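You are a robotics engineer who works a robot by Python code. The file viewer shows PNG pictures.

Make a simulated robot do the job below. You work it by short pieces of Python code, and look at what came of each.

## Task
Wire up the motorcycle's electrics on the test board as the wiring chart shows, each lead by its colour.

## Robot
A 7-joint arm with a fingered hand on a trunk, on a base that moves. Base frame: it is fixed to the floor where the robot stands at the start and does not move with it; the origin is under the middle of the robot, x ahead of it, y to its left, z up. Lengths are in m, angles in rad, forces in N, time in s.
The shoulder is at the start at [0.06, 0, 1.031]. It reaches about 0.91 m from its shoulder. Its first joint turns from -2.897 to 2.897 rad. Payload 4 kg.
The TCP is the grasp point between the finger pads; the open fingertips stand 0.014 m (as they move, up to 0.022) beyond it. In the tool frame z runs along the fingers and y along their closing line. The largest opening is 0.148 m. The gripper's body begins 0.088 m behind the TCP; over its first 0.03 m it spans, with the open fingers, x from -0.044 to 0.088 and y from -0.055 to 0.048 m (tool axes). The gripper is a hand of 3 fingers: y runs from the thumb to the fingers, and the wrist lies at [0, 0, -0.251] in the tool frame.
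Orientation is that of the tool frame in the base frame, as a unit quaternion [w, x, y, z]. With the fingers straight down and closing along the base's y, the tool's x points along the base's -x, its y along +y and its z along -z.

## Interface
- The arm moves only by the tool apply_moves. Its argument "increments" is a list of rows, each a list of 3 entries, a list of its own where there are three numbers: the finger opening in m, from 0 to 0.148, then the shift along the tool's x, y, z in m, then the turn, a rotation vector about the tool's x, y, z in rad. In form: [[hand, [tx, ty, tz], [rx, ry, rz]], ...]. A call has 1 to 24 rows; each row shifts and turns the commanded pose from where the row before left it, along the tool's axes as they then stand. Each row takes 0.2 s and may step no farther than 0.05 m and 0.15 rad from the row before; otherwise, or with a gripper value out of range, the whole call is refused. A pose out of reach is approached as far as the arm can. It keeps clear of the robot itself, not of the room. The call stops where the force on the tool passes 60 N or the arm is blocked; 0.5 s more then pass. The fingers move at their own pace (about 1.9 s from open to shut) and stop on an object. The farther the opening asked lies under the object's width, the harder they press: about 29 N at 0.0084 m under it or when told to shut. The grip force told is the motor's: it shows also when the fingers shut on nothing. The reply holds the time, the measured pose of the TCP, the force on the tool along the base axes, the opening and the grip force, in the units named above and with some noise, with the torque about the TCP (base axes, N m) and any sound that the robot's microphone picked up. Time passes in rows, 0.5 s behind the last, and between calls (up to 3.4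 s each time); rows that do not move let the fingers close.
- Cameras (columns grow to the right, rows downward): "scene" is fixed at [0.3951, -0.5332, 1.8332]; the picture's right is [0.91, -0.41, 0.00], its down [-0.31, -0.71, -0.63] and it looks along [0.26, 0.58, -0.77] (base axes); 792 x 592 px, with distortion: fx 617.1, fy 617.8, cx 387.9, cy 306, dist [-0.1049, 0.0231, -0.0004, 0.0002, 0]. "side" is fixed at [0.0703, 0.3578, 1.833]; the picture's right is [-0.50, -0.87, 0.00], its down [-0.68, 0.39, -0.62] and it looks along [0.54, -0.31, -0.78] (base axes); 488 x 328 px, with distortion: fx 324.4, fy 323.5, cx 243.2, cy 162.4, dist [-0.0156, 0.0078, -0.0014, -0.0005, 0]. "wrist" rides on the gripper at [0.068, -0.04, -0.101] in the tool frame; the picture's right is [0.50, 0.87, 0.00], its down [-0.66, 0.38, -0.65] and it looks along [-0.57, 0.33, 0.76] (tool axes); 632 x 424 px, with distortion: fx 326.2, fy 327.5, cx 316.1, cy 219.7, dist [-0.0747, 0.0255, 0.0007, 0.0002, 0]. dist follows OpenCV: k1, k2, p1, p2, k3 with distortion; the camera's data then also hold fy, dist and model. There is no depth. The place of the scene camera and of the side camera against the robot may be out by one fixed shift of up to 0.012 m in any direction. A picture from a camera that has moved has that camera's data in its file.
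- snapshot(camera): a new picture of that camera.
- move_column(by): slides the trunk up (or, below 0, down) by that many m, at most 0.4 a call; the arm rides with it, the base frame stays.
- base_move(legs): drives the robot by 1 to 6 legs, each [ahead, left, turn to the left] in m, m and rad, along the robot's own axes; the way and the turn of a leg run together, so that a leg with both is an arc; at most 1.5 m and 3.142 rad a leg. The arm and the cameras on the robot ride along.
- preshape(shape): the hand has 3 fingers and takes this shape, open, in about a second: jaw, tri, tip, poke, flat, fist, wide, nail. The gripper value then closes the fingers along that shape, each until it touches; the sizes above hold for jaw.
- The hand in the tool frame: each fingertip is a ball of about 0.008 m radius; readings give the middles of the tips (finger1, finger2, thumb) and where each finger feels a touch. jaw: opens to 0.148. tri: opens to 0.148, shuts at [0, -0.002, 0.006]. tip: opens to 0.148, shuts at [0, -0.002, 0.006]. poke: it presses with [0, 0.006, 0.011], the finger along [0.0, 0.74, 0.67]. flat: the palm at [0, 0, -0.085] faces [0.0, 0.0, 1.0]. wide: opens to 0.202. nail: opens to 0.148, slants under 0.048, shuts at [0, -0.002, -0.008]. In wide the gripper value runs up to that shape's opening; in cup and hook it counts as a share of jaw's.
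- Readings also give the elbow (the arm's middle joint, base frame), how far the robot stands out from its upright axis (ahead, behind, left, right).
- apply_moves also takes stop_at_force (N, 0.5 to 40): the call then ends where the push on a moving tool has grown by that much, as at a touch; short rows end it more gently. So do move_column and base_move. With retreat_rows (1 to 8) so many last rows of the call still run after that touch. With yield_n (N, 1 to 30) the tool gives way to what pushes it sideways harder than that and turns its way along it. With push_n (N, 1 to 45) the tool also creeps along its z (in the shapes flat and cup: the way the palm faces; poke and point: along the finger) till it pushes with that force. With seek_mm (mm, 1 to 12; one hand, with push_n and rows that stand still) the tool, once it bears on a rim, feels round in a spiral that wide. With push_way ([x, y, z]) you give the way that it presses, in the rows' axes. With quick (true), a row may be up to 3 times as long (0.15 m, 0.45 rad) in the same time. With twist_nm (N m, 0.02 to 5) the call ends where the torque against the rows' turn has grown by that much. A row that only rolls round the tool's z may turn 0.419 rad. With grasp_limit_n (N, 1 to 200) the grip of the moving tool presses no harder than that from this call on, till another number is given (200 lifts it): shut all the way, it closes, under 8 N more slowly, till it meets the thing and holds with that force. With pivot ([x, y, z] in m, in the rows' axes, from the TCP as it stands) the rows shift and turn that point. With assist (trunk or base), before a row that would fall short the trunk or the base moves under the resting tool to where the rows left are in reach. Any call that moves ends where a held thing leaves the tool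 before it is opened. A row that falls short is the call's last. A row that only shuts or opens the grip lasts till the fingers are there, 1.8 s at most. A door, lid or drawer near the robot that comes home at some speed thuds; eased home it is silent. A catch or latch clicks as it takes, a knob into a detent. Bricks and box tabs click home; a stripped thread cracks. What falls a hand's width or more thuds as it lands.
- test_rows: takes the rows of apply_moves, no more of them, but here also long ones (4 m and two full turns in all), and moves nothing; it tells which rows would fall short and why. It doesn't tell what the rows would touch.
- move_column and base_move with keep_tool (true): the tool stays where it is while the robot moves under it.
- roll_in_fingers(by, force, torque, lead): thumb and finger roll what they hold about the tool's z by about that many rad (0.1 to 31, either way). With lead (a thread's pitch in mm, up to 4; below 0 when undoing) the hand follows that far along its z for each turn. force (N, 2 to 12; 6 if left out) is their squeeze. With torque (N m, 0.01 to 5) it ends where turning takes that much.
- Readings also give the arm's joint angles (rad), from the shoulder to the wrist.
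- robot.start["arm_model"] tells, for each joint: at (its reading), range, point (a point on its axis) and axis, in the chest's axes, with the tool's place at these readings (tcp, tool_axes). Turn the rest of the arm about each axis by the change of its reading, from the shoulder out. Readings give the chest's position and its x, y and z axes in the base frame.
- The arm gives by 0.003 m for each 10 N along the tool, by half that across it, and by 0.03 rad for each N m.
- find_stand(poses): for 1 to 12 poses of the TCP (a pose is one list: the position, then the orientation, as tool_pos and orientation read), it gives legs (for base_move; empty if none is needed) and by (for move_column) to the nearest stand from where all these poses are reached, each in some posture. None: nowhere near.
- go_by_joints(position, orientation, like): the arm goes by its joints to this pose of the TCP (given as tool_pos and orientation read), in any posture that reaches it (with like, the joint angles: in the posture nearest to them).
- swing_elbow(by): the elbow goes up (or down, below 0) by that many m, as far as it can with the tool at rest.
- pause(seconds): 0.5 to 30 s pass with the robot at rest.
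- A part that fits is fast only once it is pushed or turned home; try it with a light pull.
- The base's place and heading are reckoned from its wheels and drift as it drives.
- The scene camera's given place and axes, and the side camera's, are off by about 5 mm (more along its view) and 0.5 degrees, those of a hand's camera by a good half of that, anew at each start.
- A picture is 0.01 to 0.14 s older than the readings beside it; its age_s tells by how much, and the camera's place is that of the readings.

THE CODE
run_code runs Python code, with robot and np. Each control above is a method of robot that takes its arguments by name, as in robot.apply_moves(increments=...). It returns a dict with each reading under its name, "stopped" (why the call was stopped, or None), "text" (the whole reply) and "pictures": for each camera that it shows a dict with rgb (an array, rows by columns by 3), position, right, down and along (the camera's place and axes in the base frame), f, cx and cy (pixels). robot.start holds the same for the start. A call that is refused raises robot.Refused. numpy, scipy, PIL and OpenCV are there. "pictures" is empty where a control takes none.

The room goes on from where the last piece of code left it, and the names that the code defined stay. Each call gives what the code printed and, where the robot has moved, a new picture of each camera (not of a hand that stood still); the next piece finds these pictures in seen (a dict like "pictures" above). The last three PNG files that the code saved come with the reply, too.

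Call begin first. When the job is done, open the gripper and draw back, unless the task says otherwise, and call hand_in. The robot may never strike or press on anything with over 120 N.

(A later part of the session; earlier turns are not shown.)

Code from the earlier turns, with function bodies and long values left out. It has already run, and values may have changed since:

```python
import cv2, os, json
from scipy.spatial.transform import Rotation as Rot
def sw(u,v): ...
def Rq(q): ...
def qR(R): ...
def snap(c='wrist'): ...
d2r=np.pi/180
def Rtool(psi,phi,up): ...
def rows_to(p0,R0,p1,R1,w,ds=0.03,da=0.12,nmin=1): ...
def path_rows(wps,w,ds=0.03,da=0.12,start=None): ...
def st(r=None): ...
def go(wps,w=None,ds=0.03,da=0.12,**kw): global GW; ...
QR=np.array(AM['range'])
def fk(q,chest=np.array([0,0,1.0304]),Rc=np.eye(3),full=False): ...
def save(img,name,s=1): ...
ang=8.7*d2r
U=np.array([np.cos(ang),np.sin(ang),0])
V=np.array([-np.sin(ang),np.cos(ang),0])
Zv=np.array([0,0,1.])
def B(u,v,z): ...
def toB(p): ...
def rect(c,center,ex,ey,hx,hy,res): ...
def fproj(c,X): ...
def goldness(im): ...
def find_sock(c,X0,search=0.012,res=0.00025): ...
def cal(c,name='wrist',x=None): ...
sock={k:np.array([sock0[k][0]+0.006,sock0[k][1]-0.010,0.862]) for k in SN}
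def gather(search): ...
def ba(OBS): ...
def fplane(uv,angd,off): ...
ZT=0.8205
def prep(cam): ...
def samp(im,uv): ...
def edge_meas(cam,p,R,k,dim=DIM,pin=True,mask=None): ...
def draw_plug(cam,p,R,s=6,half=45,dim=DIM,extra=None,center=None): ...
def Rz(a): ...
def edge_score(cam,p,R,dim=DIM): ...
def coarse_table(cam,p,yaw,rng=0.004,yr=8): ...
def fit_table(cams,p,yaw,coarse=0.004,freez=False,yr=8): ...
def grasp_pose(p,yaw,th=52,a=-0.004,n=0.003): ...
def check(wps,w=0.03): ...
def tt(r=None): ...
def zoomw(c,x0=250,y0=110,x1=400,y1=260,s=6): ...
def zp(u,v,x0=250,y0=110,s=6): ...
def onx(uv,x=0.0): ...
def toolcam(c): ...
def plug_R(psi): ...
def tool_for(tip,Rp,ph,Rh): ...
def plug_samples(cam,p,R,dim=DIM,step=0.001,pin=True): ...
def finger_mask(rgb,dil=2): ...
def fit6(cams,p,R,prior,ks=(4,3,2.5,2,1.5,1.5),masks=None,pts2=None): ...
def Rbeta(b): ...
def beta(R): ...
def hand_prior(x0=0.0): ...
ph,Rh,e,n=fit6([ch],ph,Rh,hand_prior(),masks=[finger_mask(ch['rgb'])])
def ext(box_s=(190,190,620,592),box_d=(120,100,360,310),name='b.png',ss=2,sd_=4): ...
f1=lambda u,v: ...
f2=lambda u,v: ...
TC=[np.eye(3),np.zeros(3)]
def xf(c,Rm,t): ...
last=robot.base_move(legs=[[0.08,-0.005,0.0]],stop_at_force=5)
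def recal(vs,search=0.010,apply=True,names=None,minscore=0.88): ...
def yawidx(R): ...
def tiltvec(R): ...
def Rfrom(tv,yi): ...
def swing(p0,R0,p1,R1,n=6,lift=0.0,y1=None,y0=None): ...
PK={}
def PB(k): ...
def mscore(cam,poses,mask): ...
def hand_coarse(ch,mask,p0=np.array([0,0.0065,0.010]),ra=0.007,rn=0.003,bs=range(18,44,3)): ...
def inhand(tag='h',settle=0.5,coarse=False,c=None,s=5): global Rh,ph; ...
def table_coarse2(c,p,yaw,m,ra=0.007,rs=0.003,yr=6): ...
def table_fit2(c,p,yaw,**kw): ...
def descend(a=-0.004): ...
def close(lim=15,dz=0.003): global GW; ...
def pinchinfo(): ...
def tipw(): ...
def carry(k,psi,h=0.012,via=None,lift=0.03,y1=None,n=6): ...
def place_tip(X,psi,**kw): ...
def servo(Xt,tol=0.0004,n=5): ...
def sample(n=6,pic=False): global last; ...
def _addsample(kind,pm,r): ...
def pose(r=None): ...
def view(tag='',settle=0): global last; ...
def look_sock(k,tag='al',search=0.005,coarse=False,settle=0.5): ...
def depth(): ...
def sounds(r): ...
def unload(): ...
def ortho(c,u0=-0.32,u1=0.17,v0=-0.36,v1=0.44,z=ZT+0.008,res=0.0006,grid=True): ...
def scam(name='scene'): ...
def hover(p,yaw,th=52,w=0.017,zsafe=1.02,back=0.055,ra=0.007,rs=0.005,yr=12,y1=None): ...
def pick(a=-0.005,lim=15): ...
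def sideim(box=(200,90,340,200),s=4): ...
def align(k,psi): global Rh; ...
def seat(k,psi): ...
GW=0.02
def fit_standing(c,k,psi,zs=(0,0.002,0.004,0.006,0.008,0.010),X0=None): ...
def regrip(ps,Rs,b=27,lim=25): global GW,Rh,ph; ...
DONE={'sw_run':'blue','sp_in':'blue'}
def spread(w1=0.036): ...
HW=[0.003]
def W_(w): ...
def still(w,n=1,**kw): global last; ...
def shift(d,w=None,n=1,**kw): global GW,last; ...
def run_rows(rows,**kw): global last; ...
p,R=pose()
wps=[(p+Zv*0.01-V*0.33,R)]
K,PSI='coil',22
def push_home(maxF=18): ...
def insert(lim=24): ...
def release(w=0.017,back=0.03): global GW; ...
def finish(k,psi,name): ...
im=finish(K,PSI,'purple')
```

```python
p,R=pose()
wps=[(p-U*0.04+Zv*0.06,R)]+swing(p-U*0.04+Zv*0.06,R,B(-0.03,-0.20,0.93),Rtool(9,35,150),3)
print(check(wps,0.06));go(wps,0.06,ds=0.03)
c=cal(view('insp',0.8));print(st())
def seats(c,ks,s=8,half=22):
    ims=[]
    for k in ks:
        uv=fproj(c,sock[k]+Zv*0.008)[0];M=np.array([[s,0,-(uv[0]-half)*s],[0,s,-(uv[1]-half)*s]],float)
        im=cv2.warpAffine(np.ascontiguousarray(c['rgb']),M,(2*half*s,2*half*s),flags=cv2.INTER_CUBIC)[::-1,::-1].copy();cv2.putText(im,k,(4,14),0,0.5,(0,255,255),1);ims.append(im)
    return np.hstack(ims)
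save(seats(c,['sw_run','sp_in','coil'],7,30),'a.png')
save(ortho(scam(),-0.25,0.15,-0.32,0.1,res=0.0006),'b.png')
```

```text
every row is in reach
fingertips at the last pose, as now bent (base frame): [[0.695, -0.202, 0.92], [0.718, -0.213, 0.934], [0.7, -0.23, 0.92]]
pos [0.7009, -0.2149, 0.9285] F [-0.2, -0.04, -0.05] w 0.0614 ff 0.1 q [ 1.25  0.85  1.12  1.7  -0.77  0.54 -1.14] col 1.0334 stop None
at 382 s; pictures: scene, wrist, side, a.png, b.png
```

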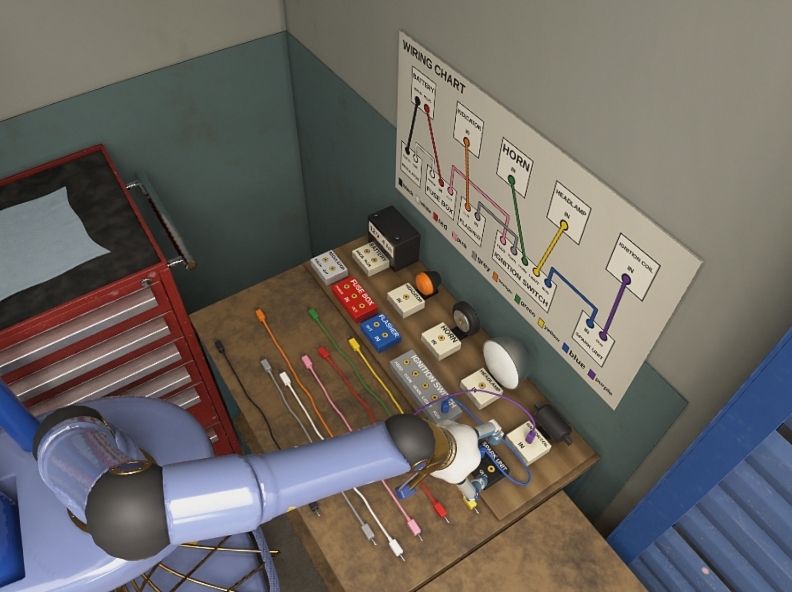

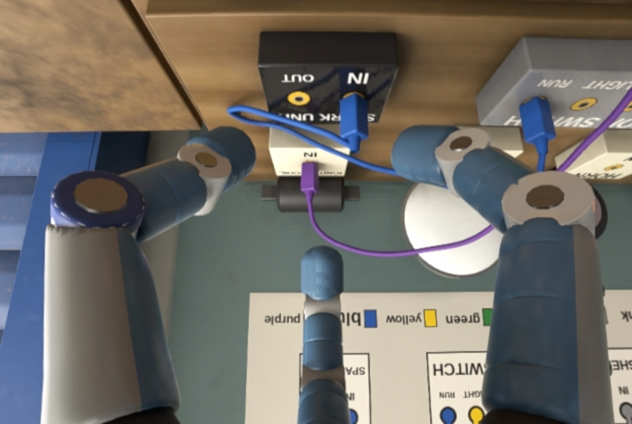

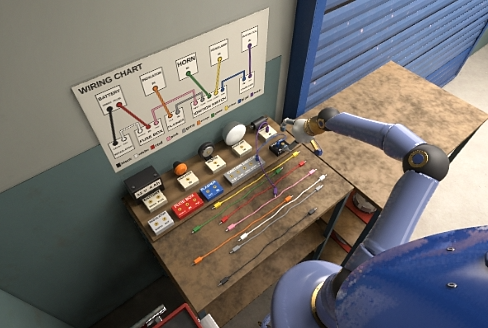

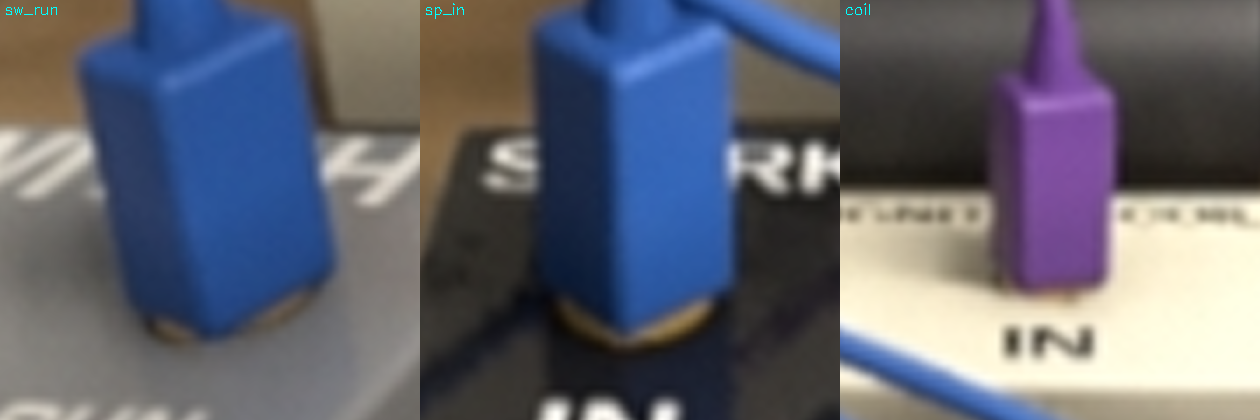

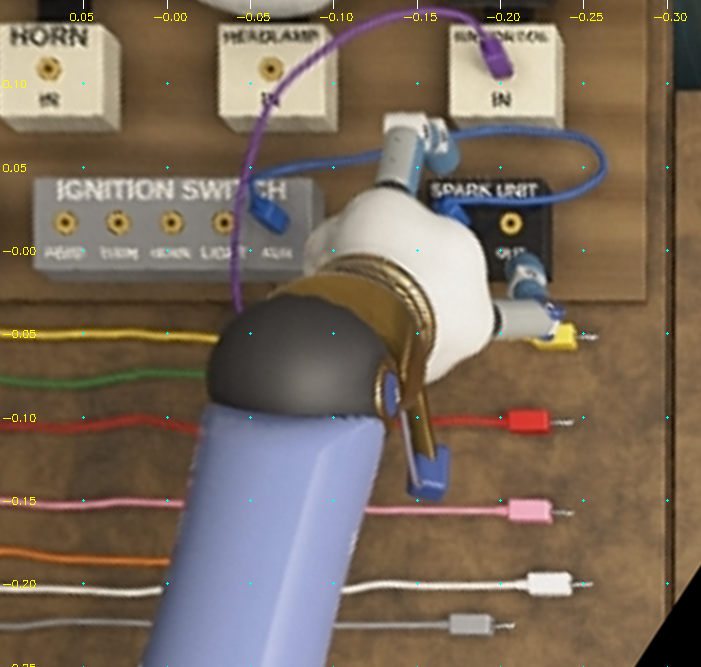

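```python
def topview(u,v,z=1.02,hu=0.09,hv=0.11,res=0.0003,zsafe=1.02,up=-30):
    p0,R0=pose();wps=[]
    if p0[2]<zsafe-0.01: p0=np.r_[p0[:2],zsafe];wps.append((p0,R0))
    wps+=swing(p0,R0,B(u-0.01,v,z),Rtool(9,35,up),4)
    t=check(wps,0.12)
    if not t.startswith('every'): print(t);return None
    go(wps,0.12,0.04,0.14);c=cal(view('top',0.8))
    return c,ortho(c,u-hu,u+hu,v-hv,v+hv,res=res)
def ortho(c,u0=-0.32,u1=0.17,v0=-0.36,v1=0.44,z=ZT+0.008,res=0.0006,grid=True):
    im,X,uv=rect(c,B((u0+u1)/2,(v0+v1)/2,z),-V,-U,(v1-v0)/2,(u1-u0)/2,res)
    if grid:
        step=0.05 if (v1-v0)>0.3 else 0.02
        for v in np.arange(np.ceil(v0/step)*step,v1,step):
            x=int(round((v1-v)/res));cv2.line(im,(x,0),(x,8),(255,255,255),1);cv2.putText(im,'%.2f'%v,(x-16,20),0,0.38,(255,255,0),1)
            for u in np.arange(np.ceil(u0/step)*step,u1,step): cv2.circle(im,(x,int(round((u1-u)/res))),1,(0,255,255),-1)
        for u in np.arange(np.ceil(u0/step)*step,u1,step):
            y=int(round((u1-u)/res));cv2.putText(im,'%.2f'%u,(2,y+4),0,0.38,(255,255,0),1)
    return im
c,o=topview(-0.13,-0.03,up=-10,hu=0.07,hv=0.09);save(o,'a.png')
```

```text
at 388 s; pictures: scene, wrist, side, a.png
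```

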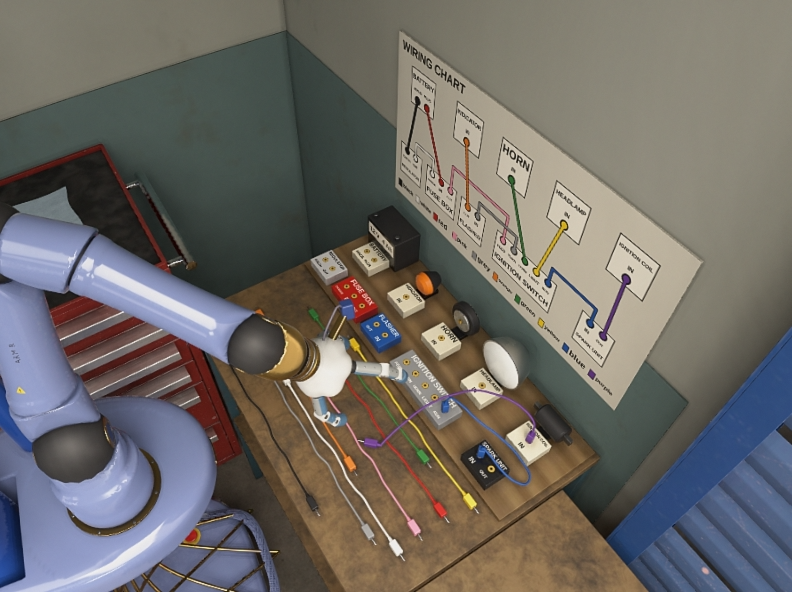

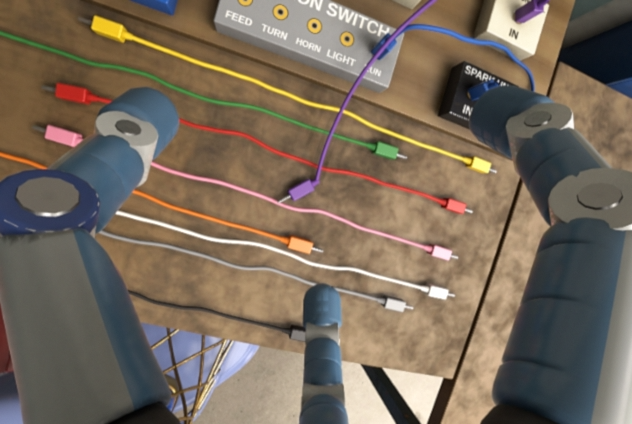

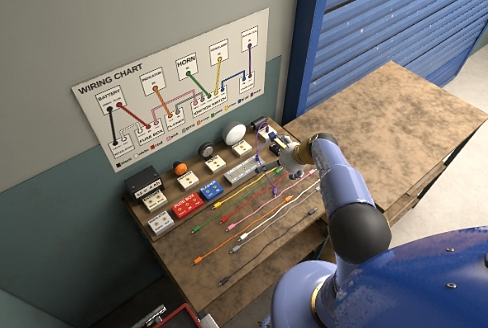

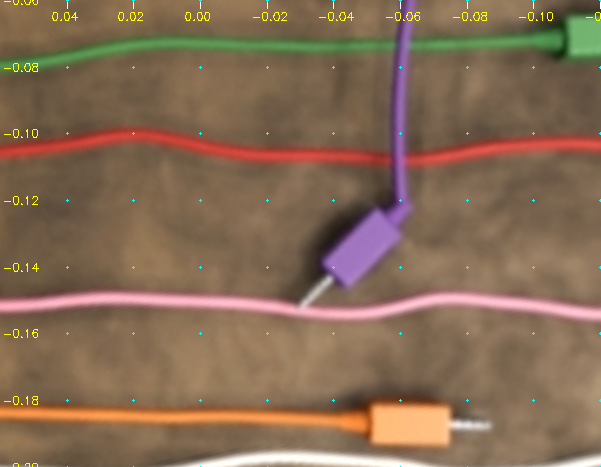

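```python
im=hover(B(-0.134,-0.0485,ZT+0.006),ang+135*d2r)
if im is not None: save(im,'a.png')
```

```text
would fall short: row 4, 5, 6 (row 4: joint 6 at its end (1 is at the shoulder); short by 0.013 m and 0.279 rad; another posture of the arm reaches the last pose; with assist the robot looks for a place from which the rows are in reach)
fingertips at the last pose, as now bent (base frame): [[0.627, -0.045, 0.808], [0.557, -0.14, 0.808], [0.542, -0.056, 0.888]]
at 388 s; pictures: scene, wrist, side
```

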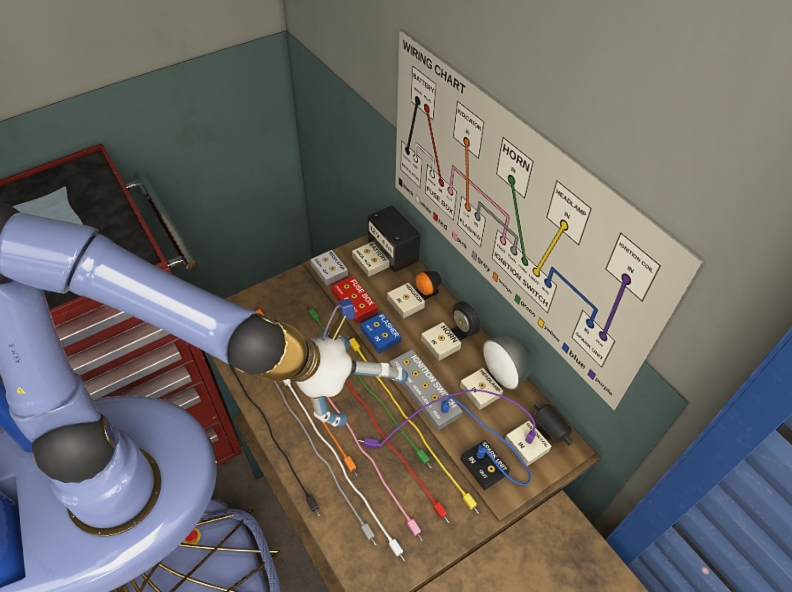

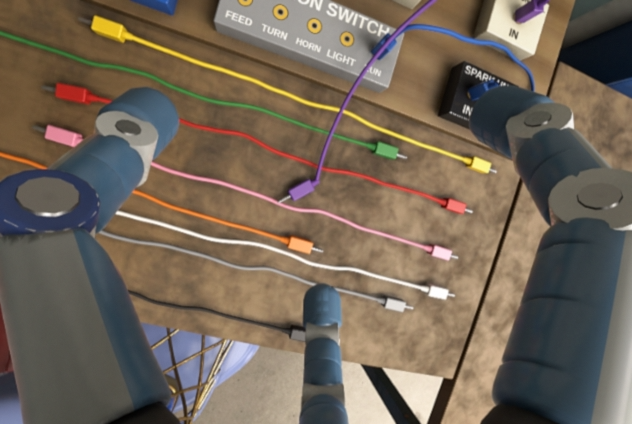

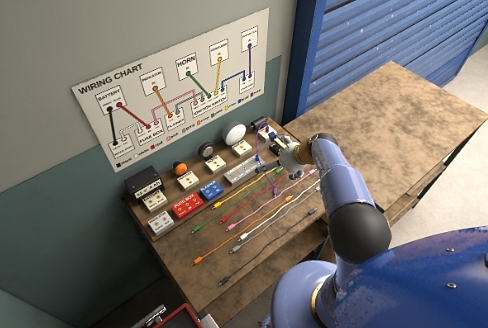

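```python
def chestpos(): return TC[0]@np.array(last['chest position'])+TC[1]
def ik(p,R,qi,chest=None,wq=0.02,qref=None):
    chest=chestpos() if chest is None else chest; qref=np.array(qi) if qref is None else qref
    q=np.clip(np.array(qi,float),QR[:,0]+1e-3,QR[:,1]-1e-3)
    for it in range(80):
        pf,Rf,pts,axs=fk(q,chest,full=True)
        e=np.r_[p-pf,0.3*Rot.from_matrix(R@Rf.T).as_rotvec()]
        if np.linalg.norm(e)<1e-4: break
        J=np.vstack([np.cross(axs,pf-pts).T,0.3*axs.T])
        dq=J.T@np.linalg.solve(J@J.T+1e-4*np.eye(6),e);dq*=min(1,0.3/np.abs(dq).max())
        q=np.clip(q+dq,QR[:,0],QR[:,1])
    return q,np.linalg.norm(e),pts[3]
def margin(q): return np.minimum(q-QR[:,0],QR[:,1]-q).min()
def postures(p,R,n=40,chest=None):
    rng=np.random.default_rng(0);out=[];qc=np.array(last['joint angles'])
    for i in range(n):
        qi=np.array([rng.uniform(-1.3,1.4),rng.uniform(0.3,1.2),0,1.5,rng.uniform(-1.5,1.5),1.0,rng.uniform(-2,2.5)]);qi[2]=qi[0]*0.9
        q,e,el=ik(p,R,qi,chest)
        if e<1e-3 and el[2]>1.07 and q[1]>-0.5: out.append((margin(q),q,el))
    out.sort(key=lambda x:-x[0]);return out
g,Rg=grasp_pose(B(-0.134,-0.0485,ZT+0.006),ang+135*d2r)
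print(last['joint angles'])
for m,q,el in postures(g,Rg)[:8]: print('%.2f'%m,q.round(2),el.round(2))
```

```text
[1.595, -0.288, 1.164, 2.239, 0.986, 0.688, 0.524]
0.08 [ 0.47  1.25  0.39  0.85 -0.01  1.93  0.47] [ 0.44 -0.14  1.11]
0.08 [0.46 1.24 0.38 0.85 0.   1.93 0.46] [ 0.44 -0.14  1.11]
0.08 [0.44 1.24 0.32 0.85 0.04 1.93 0.44] [ 0.44 -0.14  1.11]
0.08 [0.45 1.24 0.33 0.85 0.03 1.93 0.44] [ 0.44 -0.14  1.11]
0.08 [0.44 1.24 0.31 0.85 0.05 1.93 0.43] [ 0.44 -0.13  1.11]
0.08 [0.43 1.23 0.3  0.85 0.06 1.93 0.43] [ 0.44 -0.13  1.11]
0.08 [ 0.5   1.26  0.47  0.85 -0.07  1.93  0.5 ] [ 0.44 -0.15  1.11]
0.08 [0.42 1.23 0.26 0.85 0.09 1.93 0.41] [ 0.44 -0.13  1.11]
at 388 s; pictures: none, as the robot has not moved
```

```python
for dz in (0,0.05,0.10):
  for th in (52,47):
    g,Rg=grasp_pose(B(-0.134,-0.0485,ZT+0.006),ang+135*d2r,th)
    o=[]
    for p in (g,g-Rg[:,2]*0.055,g-Rg[:,2]*0.055+Zv*0.07):
        ps_=postures(p,Rg,8,chestpos()+Zv*dz);o.append((round(ps_[0][0],2),ps_[0][1].round(2)) if ps_ else None)
    print(dz,th,o)
```

```text
0 52 [(np.float64(0.08), array([0.43, 1.23, 0.3 , 0.85, 0.06, 1.93, 0.43])), None, None]
0 47 [(np.float64(0.21), array([0.44, 1.15, 0.3 , 0.98, 0.03, 1.8 , 0.42])), None, None]
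0.05 52 [(np.float64(0.13), array([0.42, 1.34, 0.27, 0.8 , 0.05, 1.88, 0.4 ])), None, None]
0.05 47 [(np.float64(0.27), array([0.43, 1.24, 0.27, 0.95, 0.03, 1.74, 0.4 ])), None, None]
0.1 52 [(np.float64(0.15), array([0.4 , 1.46, 0.24, 0.69, 0.05, 1.86, 0.37])), None, None]
0.1 47 [(np.float64(0.31), array([0.41, 1.35, 0.24, 0.88, 0.04, 1.7 , 0.37])), (np.float64(0.01), array([0.38, 1.49, 0.24, 0.44, 0.03, 1.99, 0.38])), None]
at 388 s; pictures: none, as the robot has not moved
```

```python
p1,y1,e,n=table_fit2(c,B(-0.134,-0.0485,ZT+0.006),ang+135*d2r,ra=0.003,rs=0.003,yr=6);print(toB(p1),y1/d2r,e,n)
last=robot.move_column(by=0.10);print(st(),last['trunk travel left (down, up)'])
PK.update(p=p1,yaw=y1,th=48,w=0.017)
g,Rg=grasp_pose(p1,y1,48)
p0,R0=pose()
for top in (0.12,):
    Rm=Rtool(y1/d2r,25,-90)
    wps=swing(p0,R0,g+Zv*top,Rm,3)+[(g+Zv*0.05,Rg),(g,Rg)]
    print(check(wps,0.017))
    for p,R in wps[-3:]: print([(round(m,2),q.round(2)) for m,q,el in postures(p,R,8)[:2]])
```

```text
[-0.1344 -0.0485  0.8265] 142.9432804938198 0.3276291172214976 150
pos [0.5673, -0.0619, 1.1215] F [0.7, 0.0, -0.6] w 0.1173 ff 0.0 q [ 1.6  -0.29  1.17  2.24  0.99  0.69  0.52] col 1.1327 stop None [-0.568, 0.022]
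every row is in reach
fingertips at the last pose, as now bent (base frame): [[0.628, -0.045, 0.81], [0.557, -0.14, 0.81], [0.538, -0.052, 0.886]]
[(np.float64(0.67), array([0.39, 0.78, 0.19, 1.44, 0.04, 1.34, 0.41])), (np.float64(0.67), array([ 0.49,  0.8 ,  0.36,  1.44, -0.06,  1.34,  0.49]))]
[(np.float64(0.25), array([0.43, 1.25, 0.27, 0.94, 0.04, 1.76, 0.4 ])), (np.float64(0.24), array([0.36, 1.24, 0.1 , 0.94, 0.17, 1.76, 0.33]))]
[(np.float64(0.29), array([0.41, 1.36, 0.24, 0.86, 0.05, 1.72, 0.37])), (np.float64(0.28), array([0.35, 1.35, 0.09, 0.86, 0.18, 1.73, 0.31]))]
at 390 s; pictures: scene, wrist, side
```

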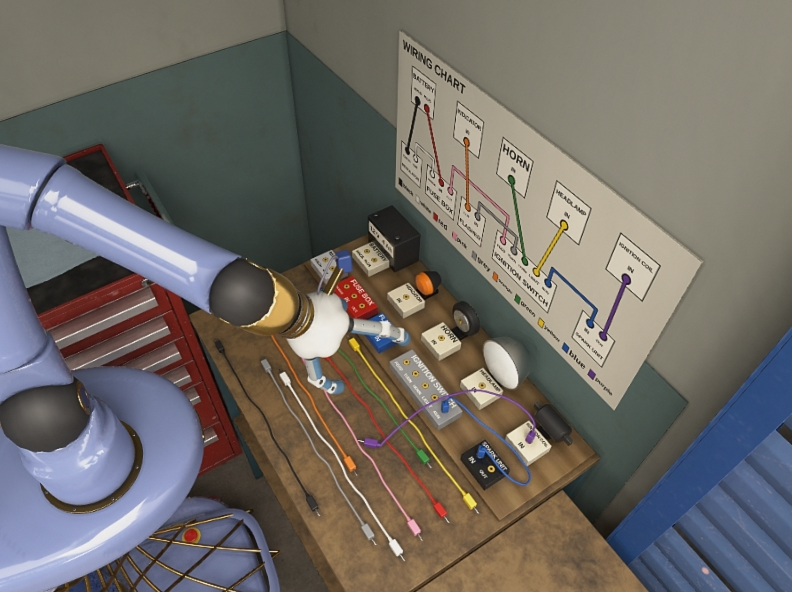

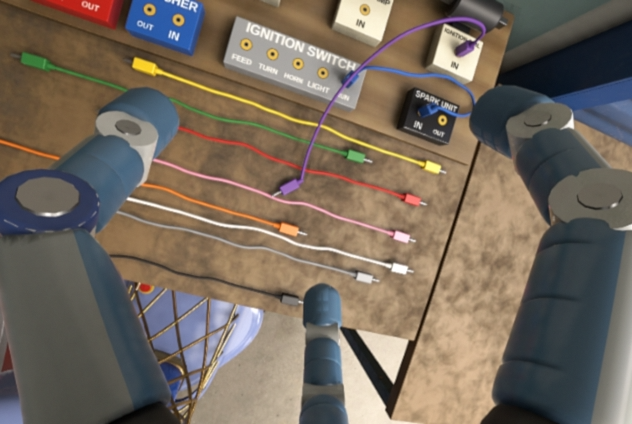

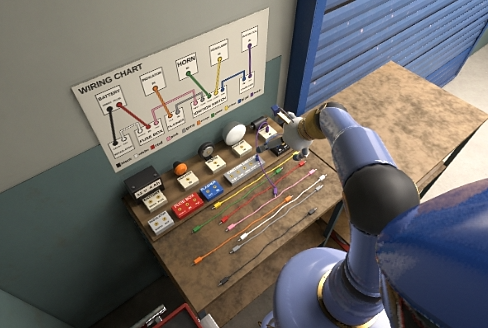

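```python
go(wps[:-2],0.017,0.04,0.13);go(wps[-2:-1],0.017,0.02,0.08);print(st())
im,e=descend(a=-0.005);save(im,'a.png')
```

```text
off target [-0.0024 -0.      0.0313] 0.18890480667315254
pos [0.5757, -0.0823, 0.9208] F [0.5, 0.4, 0.3] w 0.0184 ff 0.0 q [ 2.86 -1.42  1.84  1.22  1.16  2.   -0.27] col 1.1316 stop None
off target [-0.0031  0.0022  0.0588] 0.18804767294984803
off target [-0.0041  0.0027  0.063 ] 0.181293192682205
refit shift(plug frame) [-4.8129 -0.2781  0.0004] yaw 144.3 e 0.19 n 45
refit not used
off target [-0.0053  0.0038  0.0625] 0.17057701914921092
pos [0.5739, -0.0775, 0.8933] F [-0.5, -0.5, 0.4] w 0.0184 ff 0.1 q [ 2.86 -1.47  1.85  1.22  1.21  1.98 -0.26] col 1.1318 stop None tips [[0.014, 0.0079, 0.0055], [-0.0131, 0.0079, 0.0057], [-0.0001, -0.0179, 0.0065]] touch None
pinch in plug frame [ 0.4154 -1.22   56.9076]
at 397 s; pictures: scene, wrist, side, a.png
```

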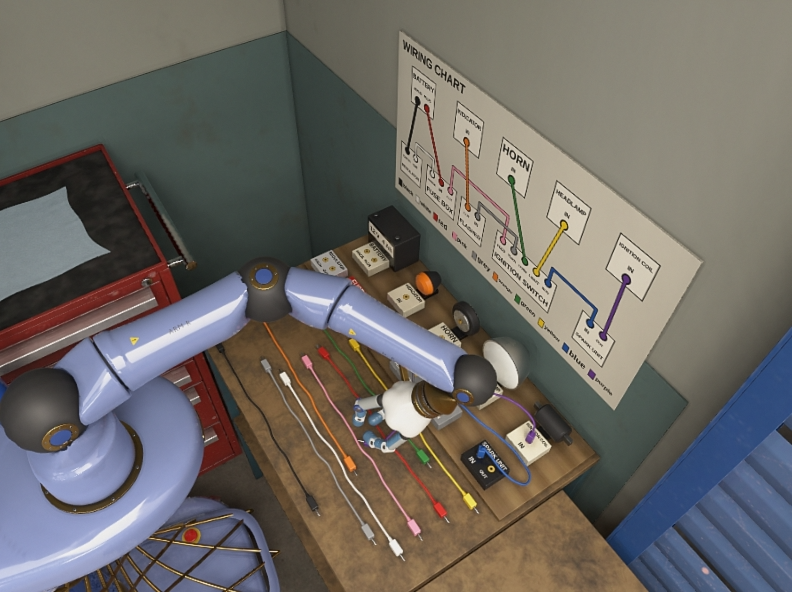

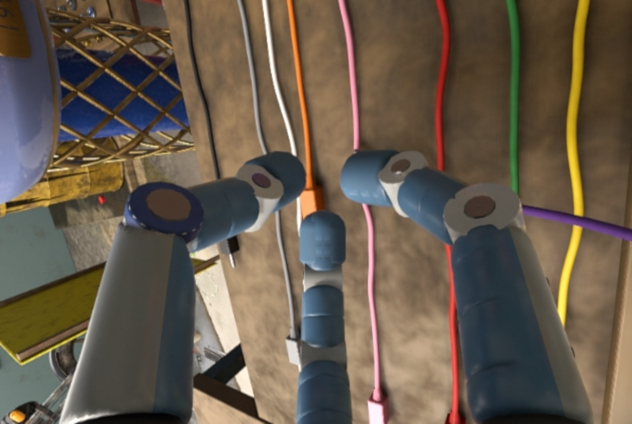

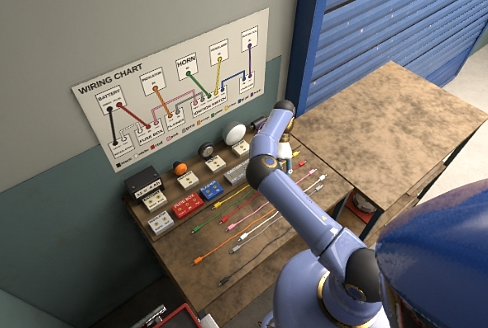

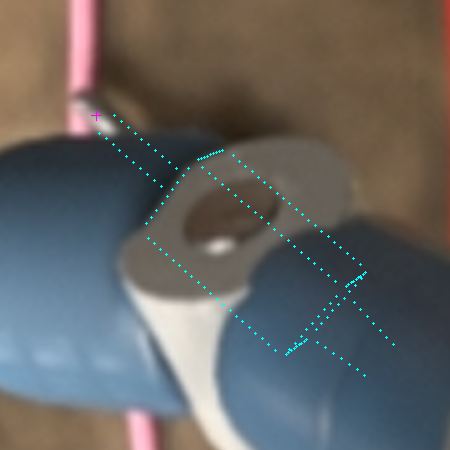

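```python
r=robot.test_rows(increments=[[0.017,[0,0,0],[0,0,0]]]);print(r['text'])
p,R=pose();print(p+np.array(last['fingertips'])@R.T)
print(last['text'])
```

```text
every row is in reach
fingertips at the last pose, as now bent (base frame): [[0.585, -0.068, 0.884], [0.568, -0.09, 0.883], [0.56, -0.067, 0.898]]
[[ 0.5855 -0.068   0.8839]
 [ 0.569  -0.0895  0.8838]
 [ 0.5602 -0.0664  0.8989]]
time: 397.1
tool_pos: [0.5739, -0.0775, 0.8933]
orientation: [-0.288, 0.848, 0.421, -0.145]
force: [-0.5, -0.5, 0.4]
moment: [-0.01, -0.01, 0.0]
gripper_width: 0.0184
finger_force: 0.1
shape: tri
fingertips: [[0.014, 0.0079, 0.0055], [-0.0131, 0.0079, 0.0057], [-0.0001, -0.0179, 0.0065]]
joint angles: [2.857, -1.47, 1.852, 1.216, 1.206, 1.983, -0.265]
elbow: [0.4692, 0.0576, 1.1555]
out of reach, approached as far as the arm can: row 3 (row 3: joint 1, 2, 6 at its end (1 is at the shoulder); short by 0.01 m and 0.0 rad)
joints allow a turn about the tool's z of: [3.142, -2.618]
trunk travel left (down, up): [-0.568, 0.022]
robot x, y, heading: [0.0793, -0.0056, -0.004]
stands out: [0.682, 0.325, 0.322, 0.265]
chest position: [0.0787, -0.0052, 1.1318]
chest axes: [[1.0, 0.0003, -0.0002], [-0.0003, 1.0, 0.0], [0.0002, 0.0, 1.0]]
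at 397 s; pictures: scene, wrist, side
```

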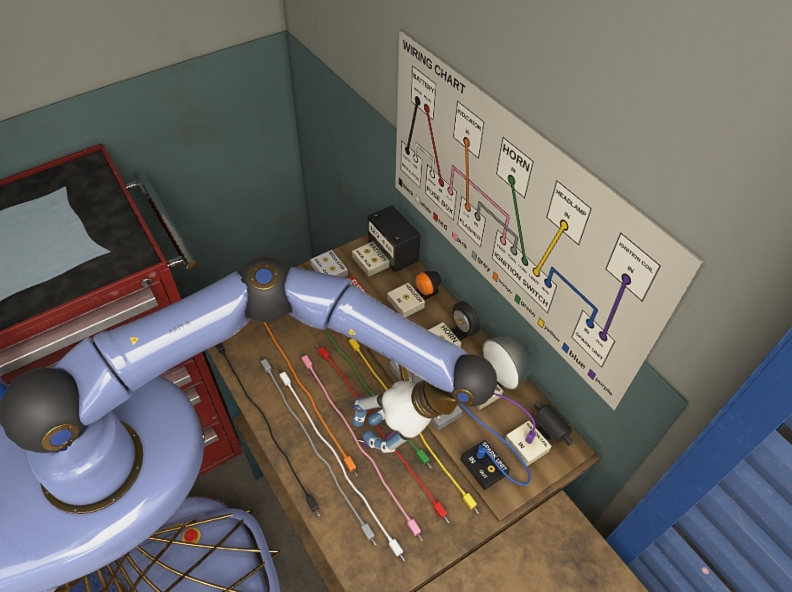

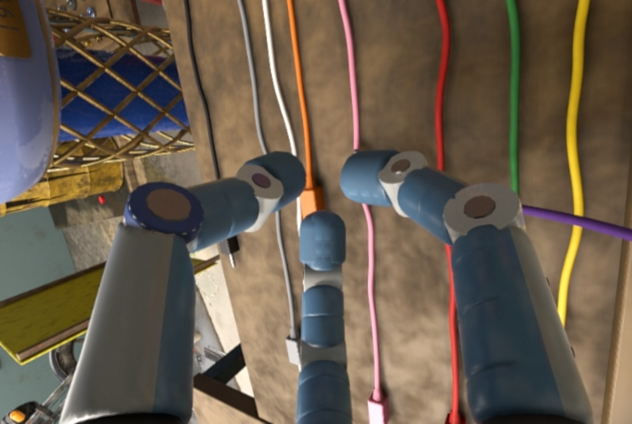

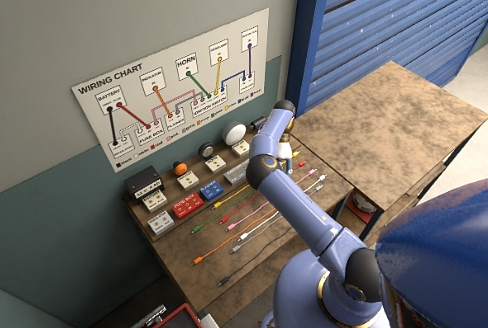

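```python
class Off(Exception): pass
def go(wps,w=None,ds=0.03,da=0.12,**kw):
    global GW
    if w is not None: GW=w
    r=run_rows(path_rows(wps,GW,ds,da),**kw)
    p,R=pose(); e=p-np.array(wps[-1][0]); a=np.linalg.norm(Rot.from_matrix(R.T@wps[-1][1]).as_rotvec())
    if np.linalg.norm(e)>0.004 or a>0.03: print('off target',e,a)
    if not r['stopped'] and (np.linalg.norm(e)>0.009 or a>0.05): raise Off(r['text'])
    return r
def joints_to(p,R,like):
    global last
    po=TC[0].T@(np.array(p)-TC[1]);Ro=TC[0].T@R
    last=robot.go_by_joints(position=[float(x) for x in po],orientation=qR(Ro),like=[float(x) for x in like]);print(st());return last
p0,R0=pose()
wps=swing(p0,R0,p0+Zv*0.08-U*0.01,Rtool(143,22,-90),2);wps+=swing(*wps[-1],np.array([0.50,-0.06,1.12]),Rtool(143,5,-90),2)
print(check(wps,0.017));go(wps,0.017,0.03,0.1);print(st())
pt,Rt=np.array([0.52,-0.08,1.12]),Rtool(143,5,-90)
ps_=[x for x in postures(pt,Rt,20) if x[1][1]>0.1 and 0.3<x[1][0]<1.0]
print([(round(m,2),q.round(2)) for m,q,el in ps_[:3]])
```

```text
every row is in reach
fingertips at the last pose, as now bent (base frame): [[0.514, -0.055, 1.114], [0.497, -0.077, 1.113], [0.485, -0.051, 1.115]]
pos [0.4988, -0.0616, 1.1188] F [-0.8, 0.1, -0.5] w 0.0184 ff 0.0 q [ 2.18 -0.86  1.36  1.87  0.81  1.61 -0.34] col 1.1321 stop None
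[(np.float64(0.74), array([0.39, 0.18, 0.2 , 1.78, 0.  , 1.26, 0.45])), (np.float64(0.74), array([ 0.49,  0.18,  0.31,  1.78, -0.02,  1.26,  0.47])), (np.float64(0.74), array([ 0.8 ,  0.21,  0.67,  1.78, -0.09,  1.27,  0.54]))]
at 400 s; pictures: scene, wrist, side
```

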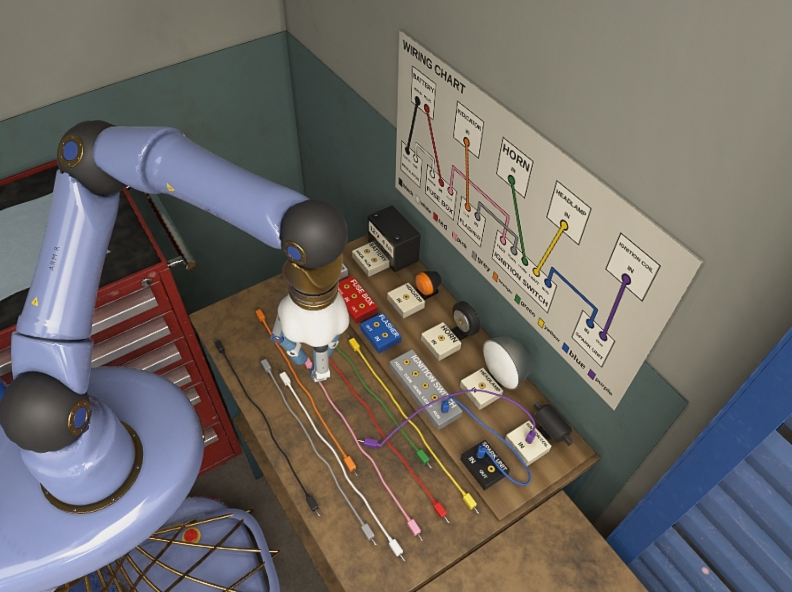

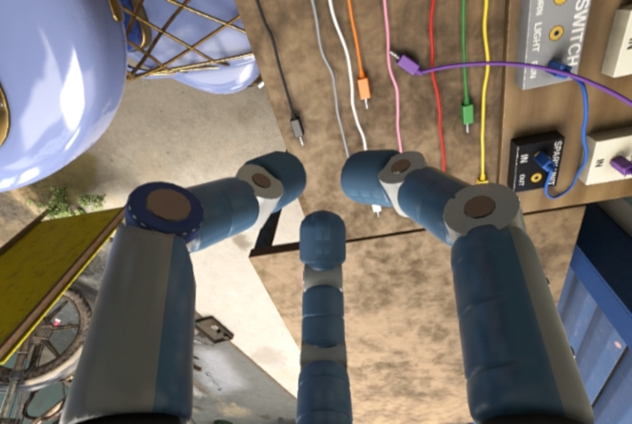

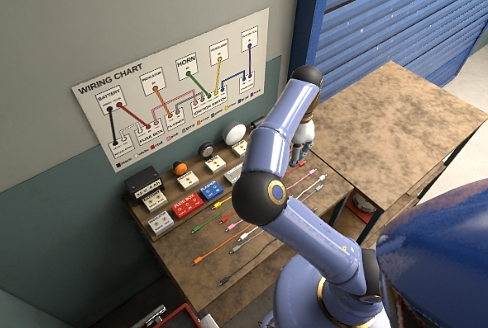

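```python
qa=np.array(last['joint angles']);qb=ps_[1][1]
mins=[]
for s in np.linspace(0,1,7):
    p,R,pts,_=fk(qa+(qb-qa)*s,chestpos(),full=True);print(p.round(2),pts[3].round(2),pts[5].round(2));mins.append(p[2])
if min(mins)>1.03:
    joints_to(pt,Rt,qb)
    g,Rg=grasp_pose(PK['p'],PK['yaw'],48);p0,R0=pose()
    wps=swing(p0,R0,g+Zv*0.12,Rtool(PK['yaw']/d2r,25,-90),3)+[(g+Zv*0.05,Rg),(g,Rg)]
    t=check(wps,0.017);print(t)
    if t.startswith('every'):
        go(wps[:-2],0.017,0.04,0.13);go(wps[-2:-1],0.017,0.02,0.08);print(st())
        im,e=descend(a=-0.005);save(im,'a.png')
```

```text
[ 0.5  -0.06  1.12] [0.31 0.18 1.36] [ 0.52 -0.07  1.37]
[ 0.49 -0.04  1.18] [0.24 0.18 1.4 ] [ 0.48 -0.04  1.43]
[ 0.48 -0.04  1.23] [0.18 0.14 1.44] [ 0.44 -0.05  1.47]
[ 0.47 -0.05  1.24] [0.15 0.09 1.46] [ 0.43 -0.07  1.49]
[ 0.48 -0.07  1.22] [0.15 0.03 1.47] [ 0.45 -0.1   1.47]
[ 0.5  -0.08  1.18] [ 0.18 -0.02  1.47] [ 0.49 -0.11  1.43]
[ 0.52 -0.08  1.12] [ 0.23 -0.04  1.46] [ 0.54 -0.09  1.37]
pos [0.5194, -0.0794, 1.1191] F [-0.3, 0.5, 0.4] w 0.0184 ff 0.1 q [ 0.48  0.18  0.29  1.78 -0.01  1.26  0.46] col 1.1315 stop None
every row is in reach
fingertips at the last pose, as now bent (base frame): [[0.587, -0.074, 0.831], [0.57, -0.096, 0.83], [0.565, -0.074, 0.849]]
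pos [0.5781, -0.0845, 0.8886] F [0.1, 0.9, -0.5] w 0.0184 ff 0.0 q [0.43 1.25 0.26 0.94 0.06 1.75 0.39] col 1.1316 stop None
refit shift(plug frame) [-1.5514 -1.0666  0.0028] yaw 142.8 e 0.31 n 82
pos [0.581, -0.0829, 0.839] F [0.6, 0.1, 1.2] w 0.0168 ff 0.1 q [0.41 1.36 0.24 0.85 0.05 1.72 0.37] col 1.1316 stop stopped in row 8: the force on the tool changed by as much as was asked; the commanded pose now lies on the row's line, as far along as the tool got tips [[0.0156, 0.0081, 0.0068], [-0.0131, 0.0079, 0.0057], [-0.0001, -0.0179, 0.0065]] touch [[0.0121, 0.0117, 0.0149], [-0.0152, 0.0137, 0.0117], None]
pinch in plug frame [-5.1568 -0.1659  2.582 ]
at 411 s; pictures: scene, wrist, side, a.png
```

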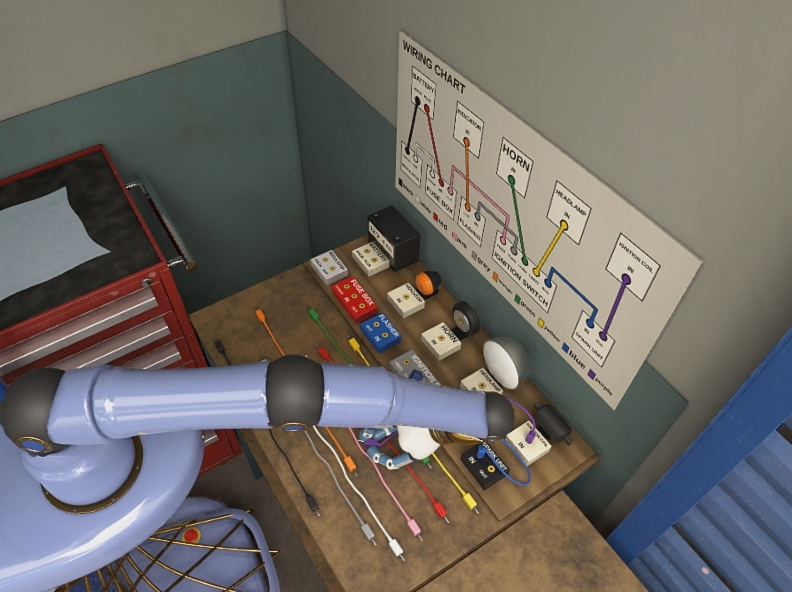

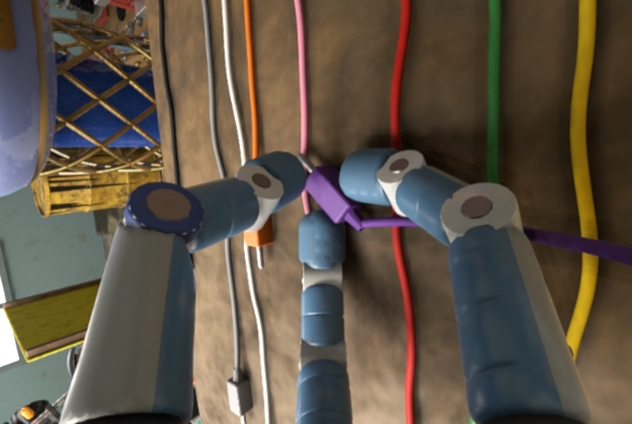

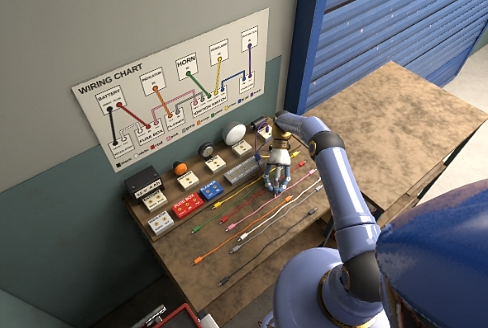

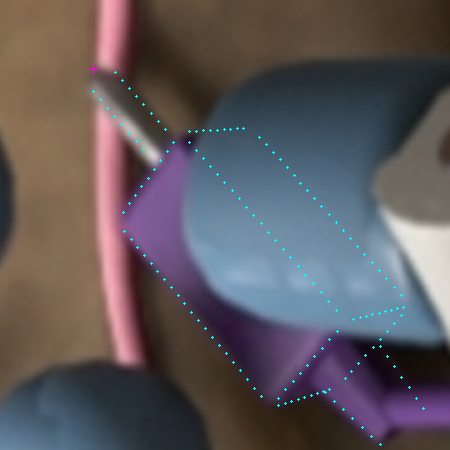

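```python
def grab(lim=9):
    close(lim);shift(Zv*0.03,0.0,4);print(st())
    c,im=inhand(coarse=True,settle=0);pinchinfo();return im
def route(pts,n=2):
    # pts: (pin tip position, psi, fraction of pitch-down)
    p,R=pose();wps=[]
    for X,psi,fr in pts:
        b=beta(Rh);th=(90-b)-90*fr
        R1=Rtool(psi+180,th,-90);p1=np.array(X)-R1@(ph+Rh[:,0]*0.026)
        wps+=swing(p,R,p1,R1,n);p,R=p1,R1
    t=check(wps,0.0)
    if not t.startswith('every'): print(t);return False
    go(wps,0.0,ds=0.025,da=0.1);print(st());return True
im0=grab()
K,PSI='sp_out',48
if route([(B(-0.145,-0.09,0.89),-20,0.5),(B(-0.15,-0.2,0.90),10,1),(B(-0.10,-0.34,0.89),30,1),(B(-0.02,-0.31,0.885),42,1),(sock[K]+Zv*0.028-U*0.01-V*0.02,PSI,1)]):
    c,im=inhand(coarse=True,settle=0);pinchinfo();save(np.hstack([im0,im]),'a.png')
```

```text
pos [0.5804, -0.0821, 0.8364] F [-0.58, 0.31, 6.5] w 0.0026 ff 8.7 q [0.41 1.38 0.24 0.84 0.05 1.73 0.37] col 1.1316 stop None tips [[0.0127, 0.0053, 0.0064], [-0.0114, 0.0045, 0.0059], [-0.0003, -0.0053, 0.0059]] touch [[0.006, 0.0057, 0.0062], [-0.006, 0.0046, 0.0061], [-0.0004, -0.0019, 0.0089]]
pos [0.5816, -0.0825, 0.8654] F [-0.1, 0.4, -0.2] w 0.0026 ff 9.1 q [0.42 1.3  0.24 0.9  0.06 1.74 0.38] col 1.1316 stop None
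inhand [-0.0001  0.0061  0.0124] beta 35.2 [-0.0067 -0.0013] e 0.24 n 67 tipT [-0.0003 -0.0089  0.0337] tipB [-0.1513 -0.03    0.8498] axis [-0.693   0.7106]
pinch a,s,n [-4.8917 -0.0606  4.5825] thumb [-0.2791 -0.302  12.524 ]
pos [0.7238, -0.251, 0.914] F [-0.4, 0.0, 0.1] w 0.0010 ff 8.6 q [ 1.05  1.25  0.94  1.09 -0.32  0.96 -1.32] col 1.1307 stop None
inhand [0.0002 0.0073 0.0122] beta 27.3 [-0.0353  0.0077] e 0.27 n 61 tipT [-0.0007 -0.0046  0.0353] tipB [ 0.0003 -0.23    0.8826] axis [0.1306 0.0587]
pinch a,s,n [-4.2528  0.0071  4.9372] thumb [-3.1887  0.9231 11.8263]
at 424 s; pictures: scene, wrist, side, a.png
```

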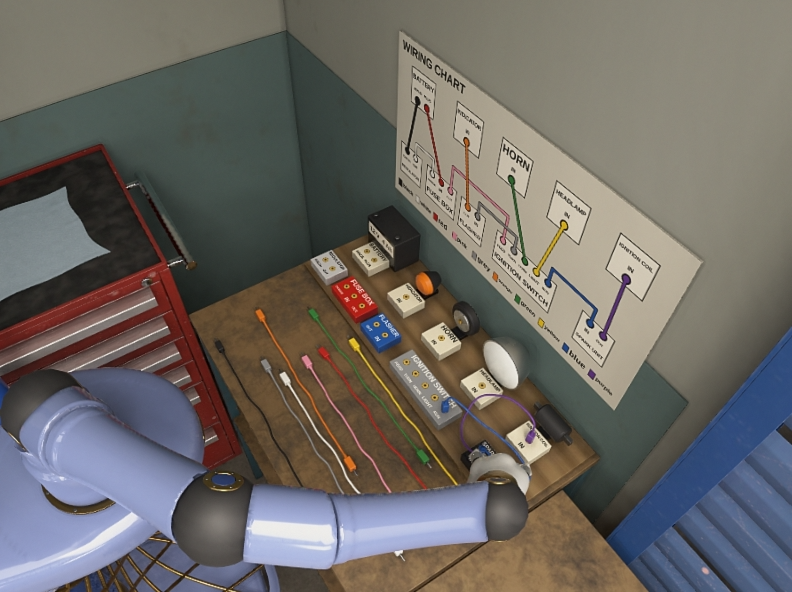

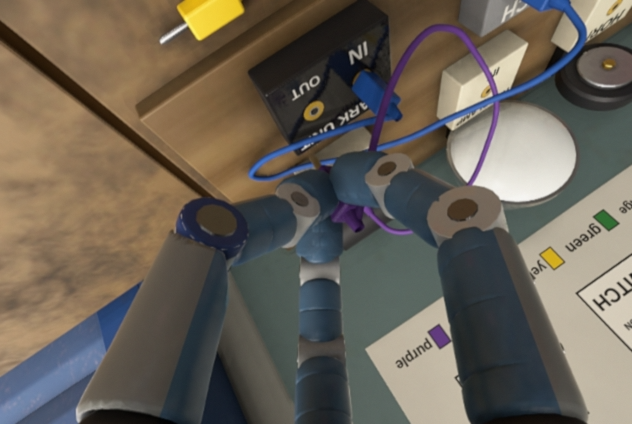

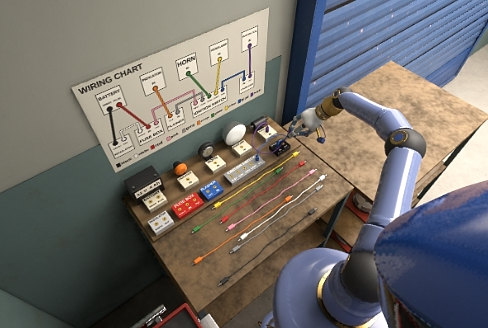

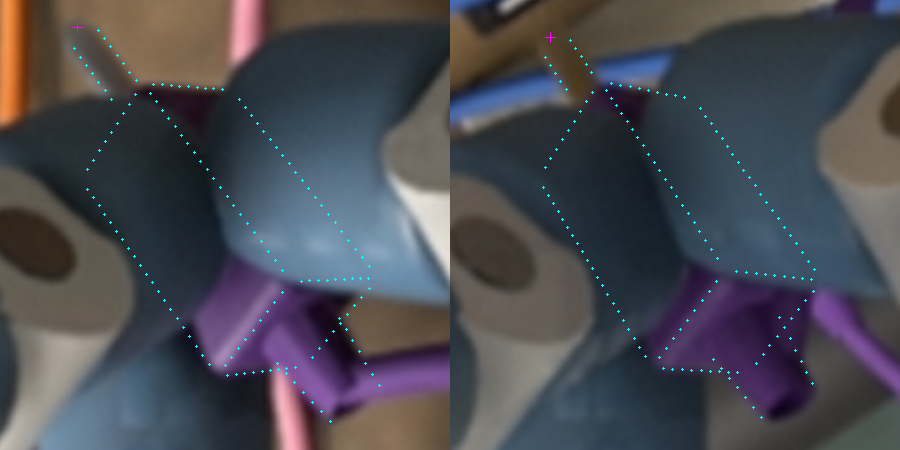

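```python
def release(w=0.017,back=0.03):
    global GW
    for i in range(5):
        F=np.array(last['force'])
        if abs(F[2])<1.8 and np.linalg.norm(F[:2])<2.5: break
        shift(np.r_[F[:2]*0.00018,np.clip(F[2]*0.00028,-0.003,0.004)],0.0,1)
    if last['force'][2]>-0.8: shift(Zv*0.001,0.0,1)
    print('pull',last['force'],'depth %.1f'%depth(),sounds(last))
    p,R=pose();h=R[:,2].copy();h[2]=0;h/=np.linalg.norm(h)
    shift(Zv*0.0,0.014,2);shift(Zv*0.003,w,2);GW=w;print('open',last['force'],last['gripper_width'],last.get('touch'),sounds(last))
    for d,n in ((-h*back*0.6+Zv*0.008,3),(-h*back*0.4+Zv*0.015,2)):
        shift(d,w,n,stop_at_force=4)
        if last['stopped'] or sounds(last): print(st(),tt(),sounds(last));return False
    print('clear',last['force'],last.get('touch'));return True
def push_home(maxF=18):
    snapd=False
    for i in range(12):
        F=np.array(last['force']);lat=np.r_[F[:2],0]
        corr=lat*0.00018 if np.linalg.norm(lat)>1.8 else 0
        r=shift(-Zv*0.0025+corr,0.0,1);s=sounds(r);print('  ',r['force'],r['gripper_width'],'depth %.1f'%depth(),s,r['stopped'] or '')
        if any('snap' in x for x in s): snapd=True;break
        if r['force'][2]>maxF or r['stopped'] or np.linalg.norm(r['force'][:2])>7 or depth()>19: break
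    if snapd:
        r=shift(-Zv*(0.002 if r['force'][2]<9 else 0.001),0.0,1);print('  home',r['force'],'depth %.1f'%depth(),sounds(r))
    return snapd
def do_insert(k,psi,name,maxn=5.6):
    ok,ims=align(k,psi);pinchinfo();ims=ims[-2:]
    tp=np.array(last['fingertips']);n=(Rh.T@((tp[0]+tp[1])/2-ph))[2]*1000
    if ok and n<maxn:
        im=finish(k,psi,name)
        if im is not None: ims.append(cv2.resize(im,(360,360)))
    else: print('NOT INSERTED: aligned',ok,'n',n)
    if ims: save(np.hstack(ims),'a.png')
SOFF=U*0.002
do_insert(K,PSI,'purple')
```

```text
inhand [0.0002 0.0073 0.0121] beta 27.4 [-0.0347  0.0063] e 0.28 n 62 tipT [-0.0007 -0.0046  0.0352] tipB [ 0.0002 -0.2301  0.8826] axis [0.1299 0.0589]
inhand [0.0002 0.0077 0.0123] beta 30.6 [ 0.0004 -0.0051] e 0.23 n 59 tipT [ 0.0002 -0.0055  0.0347] tipB [ 0.0069 -0.2123  0.8651] axis [-0.0647 -0.0108]
   socket seen at offset [1.8 0.6] score 0.97 tip-socket (u,v,z) mm [-1.2876  0.1075 11.4252] 4
inhand [0.0002 0.0076 0.0124] beta 31.4 [ 0.0094 -0.0014] e 0.23 n 64 tipT [ 0.0005 -0.0059  0.0345] tipB [ 0.007  -0.212   0.8609] axis [-0.0193  0.0012]
   socket seen at offset [1.6 0.2] score 0.95 tip-socket (u,v,z) mm [-0.9336  0.7777  7.2223] 6
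inhand [0.0002 0.0077 0.0124] beta 31.1 [ 0.0087 -0.0038] e 0.25 n 64 tipT [ 0.0004 -0.0057  0.0347] tipB [ 0.0078 -0.2135  0.8568] axis [-0.0153  0.005 ]
   socket seen at offset [ 1.8 -0.6] score 0.91 tip-socket (u,v,z) mm [-0.3272  0.0827  3.1324] 8
pinch a,s,n [-3.9177 -0.243   5.6582] thumb [-2.4392  0.6443 12.4743]
NOT INSERTED: aligned True n 5.658211141015681
at 427 s; pictures: scene, wrist, side, a.png
```

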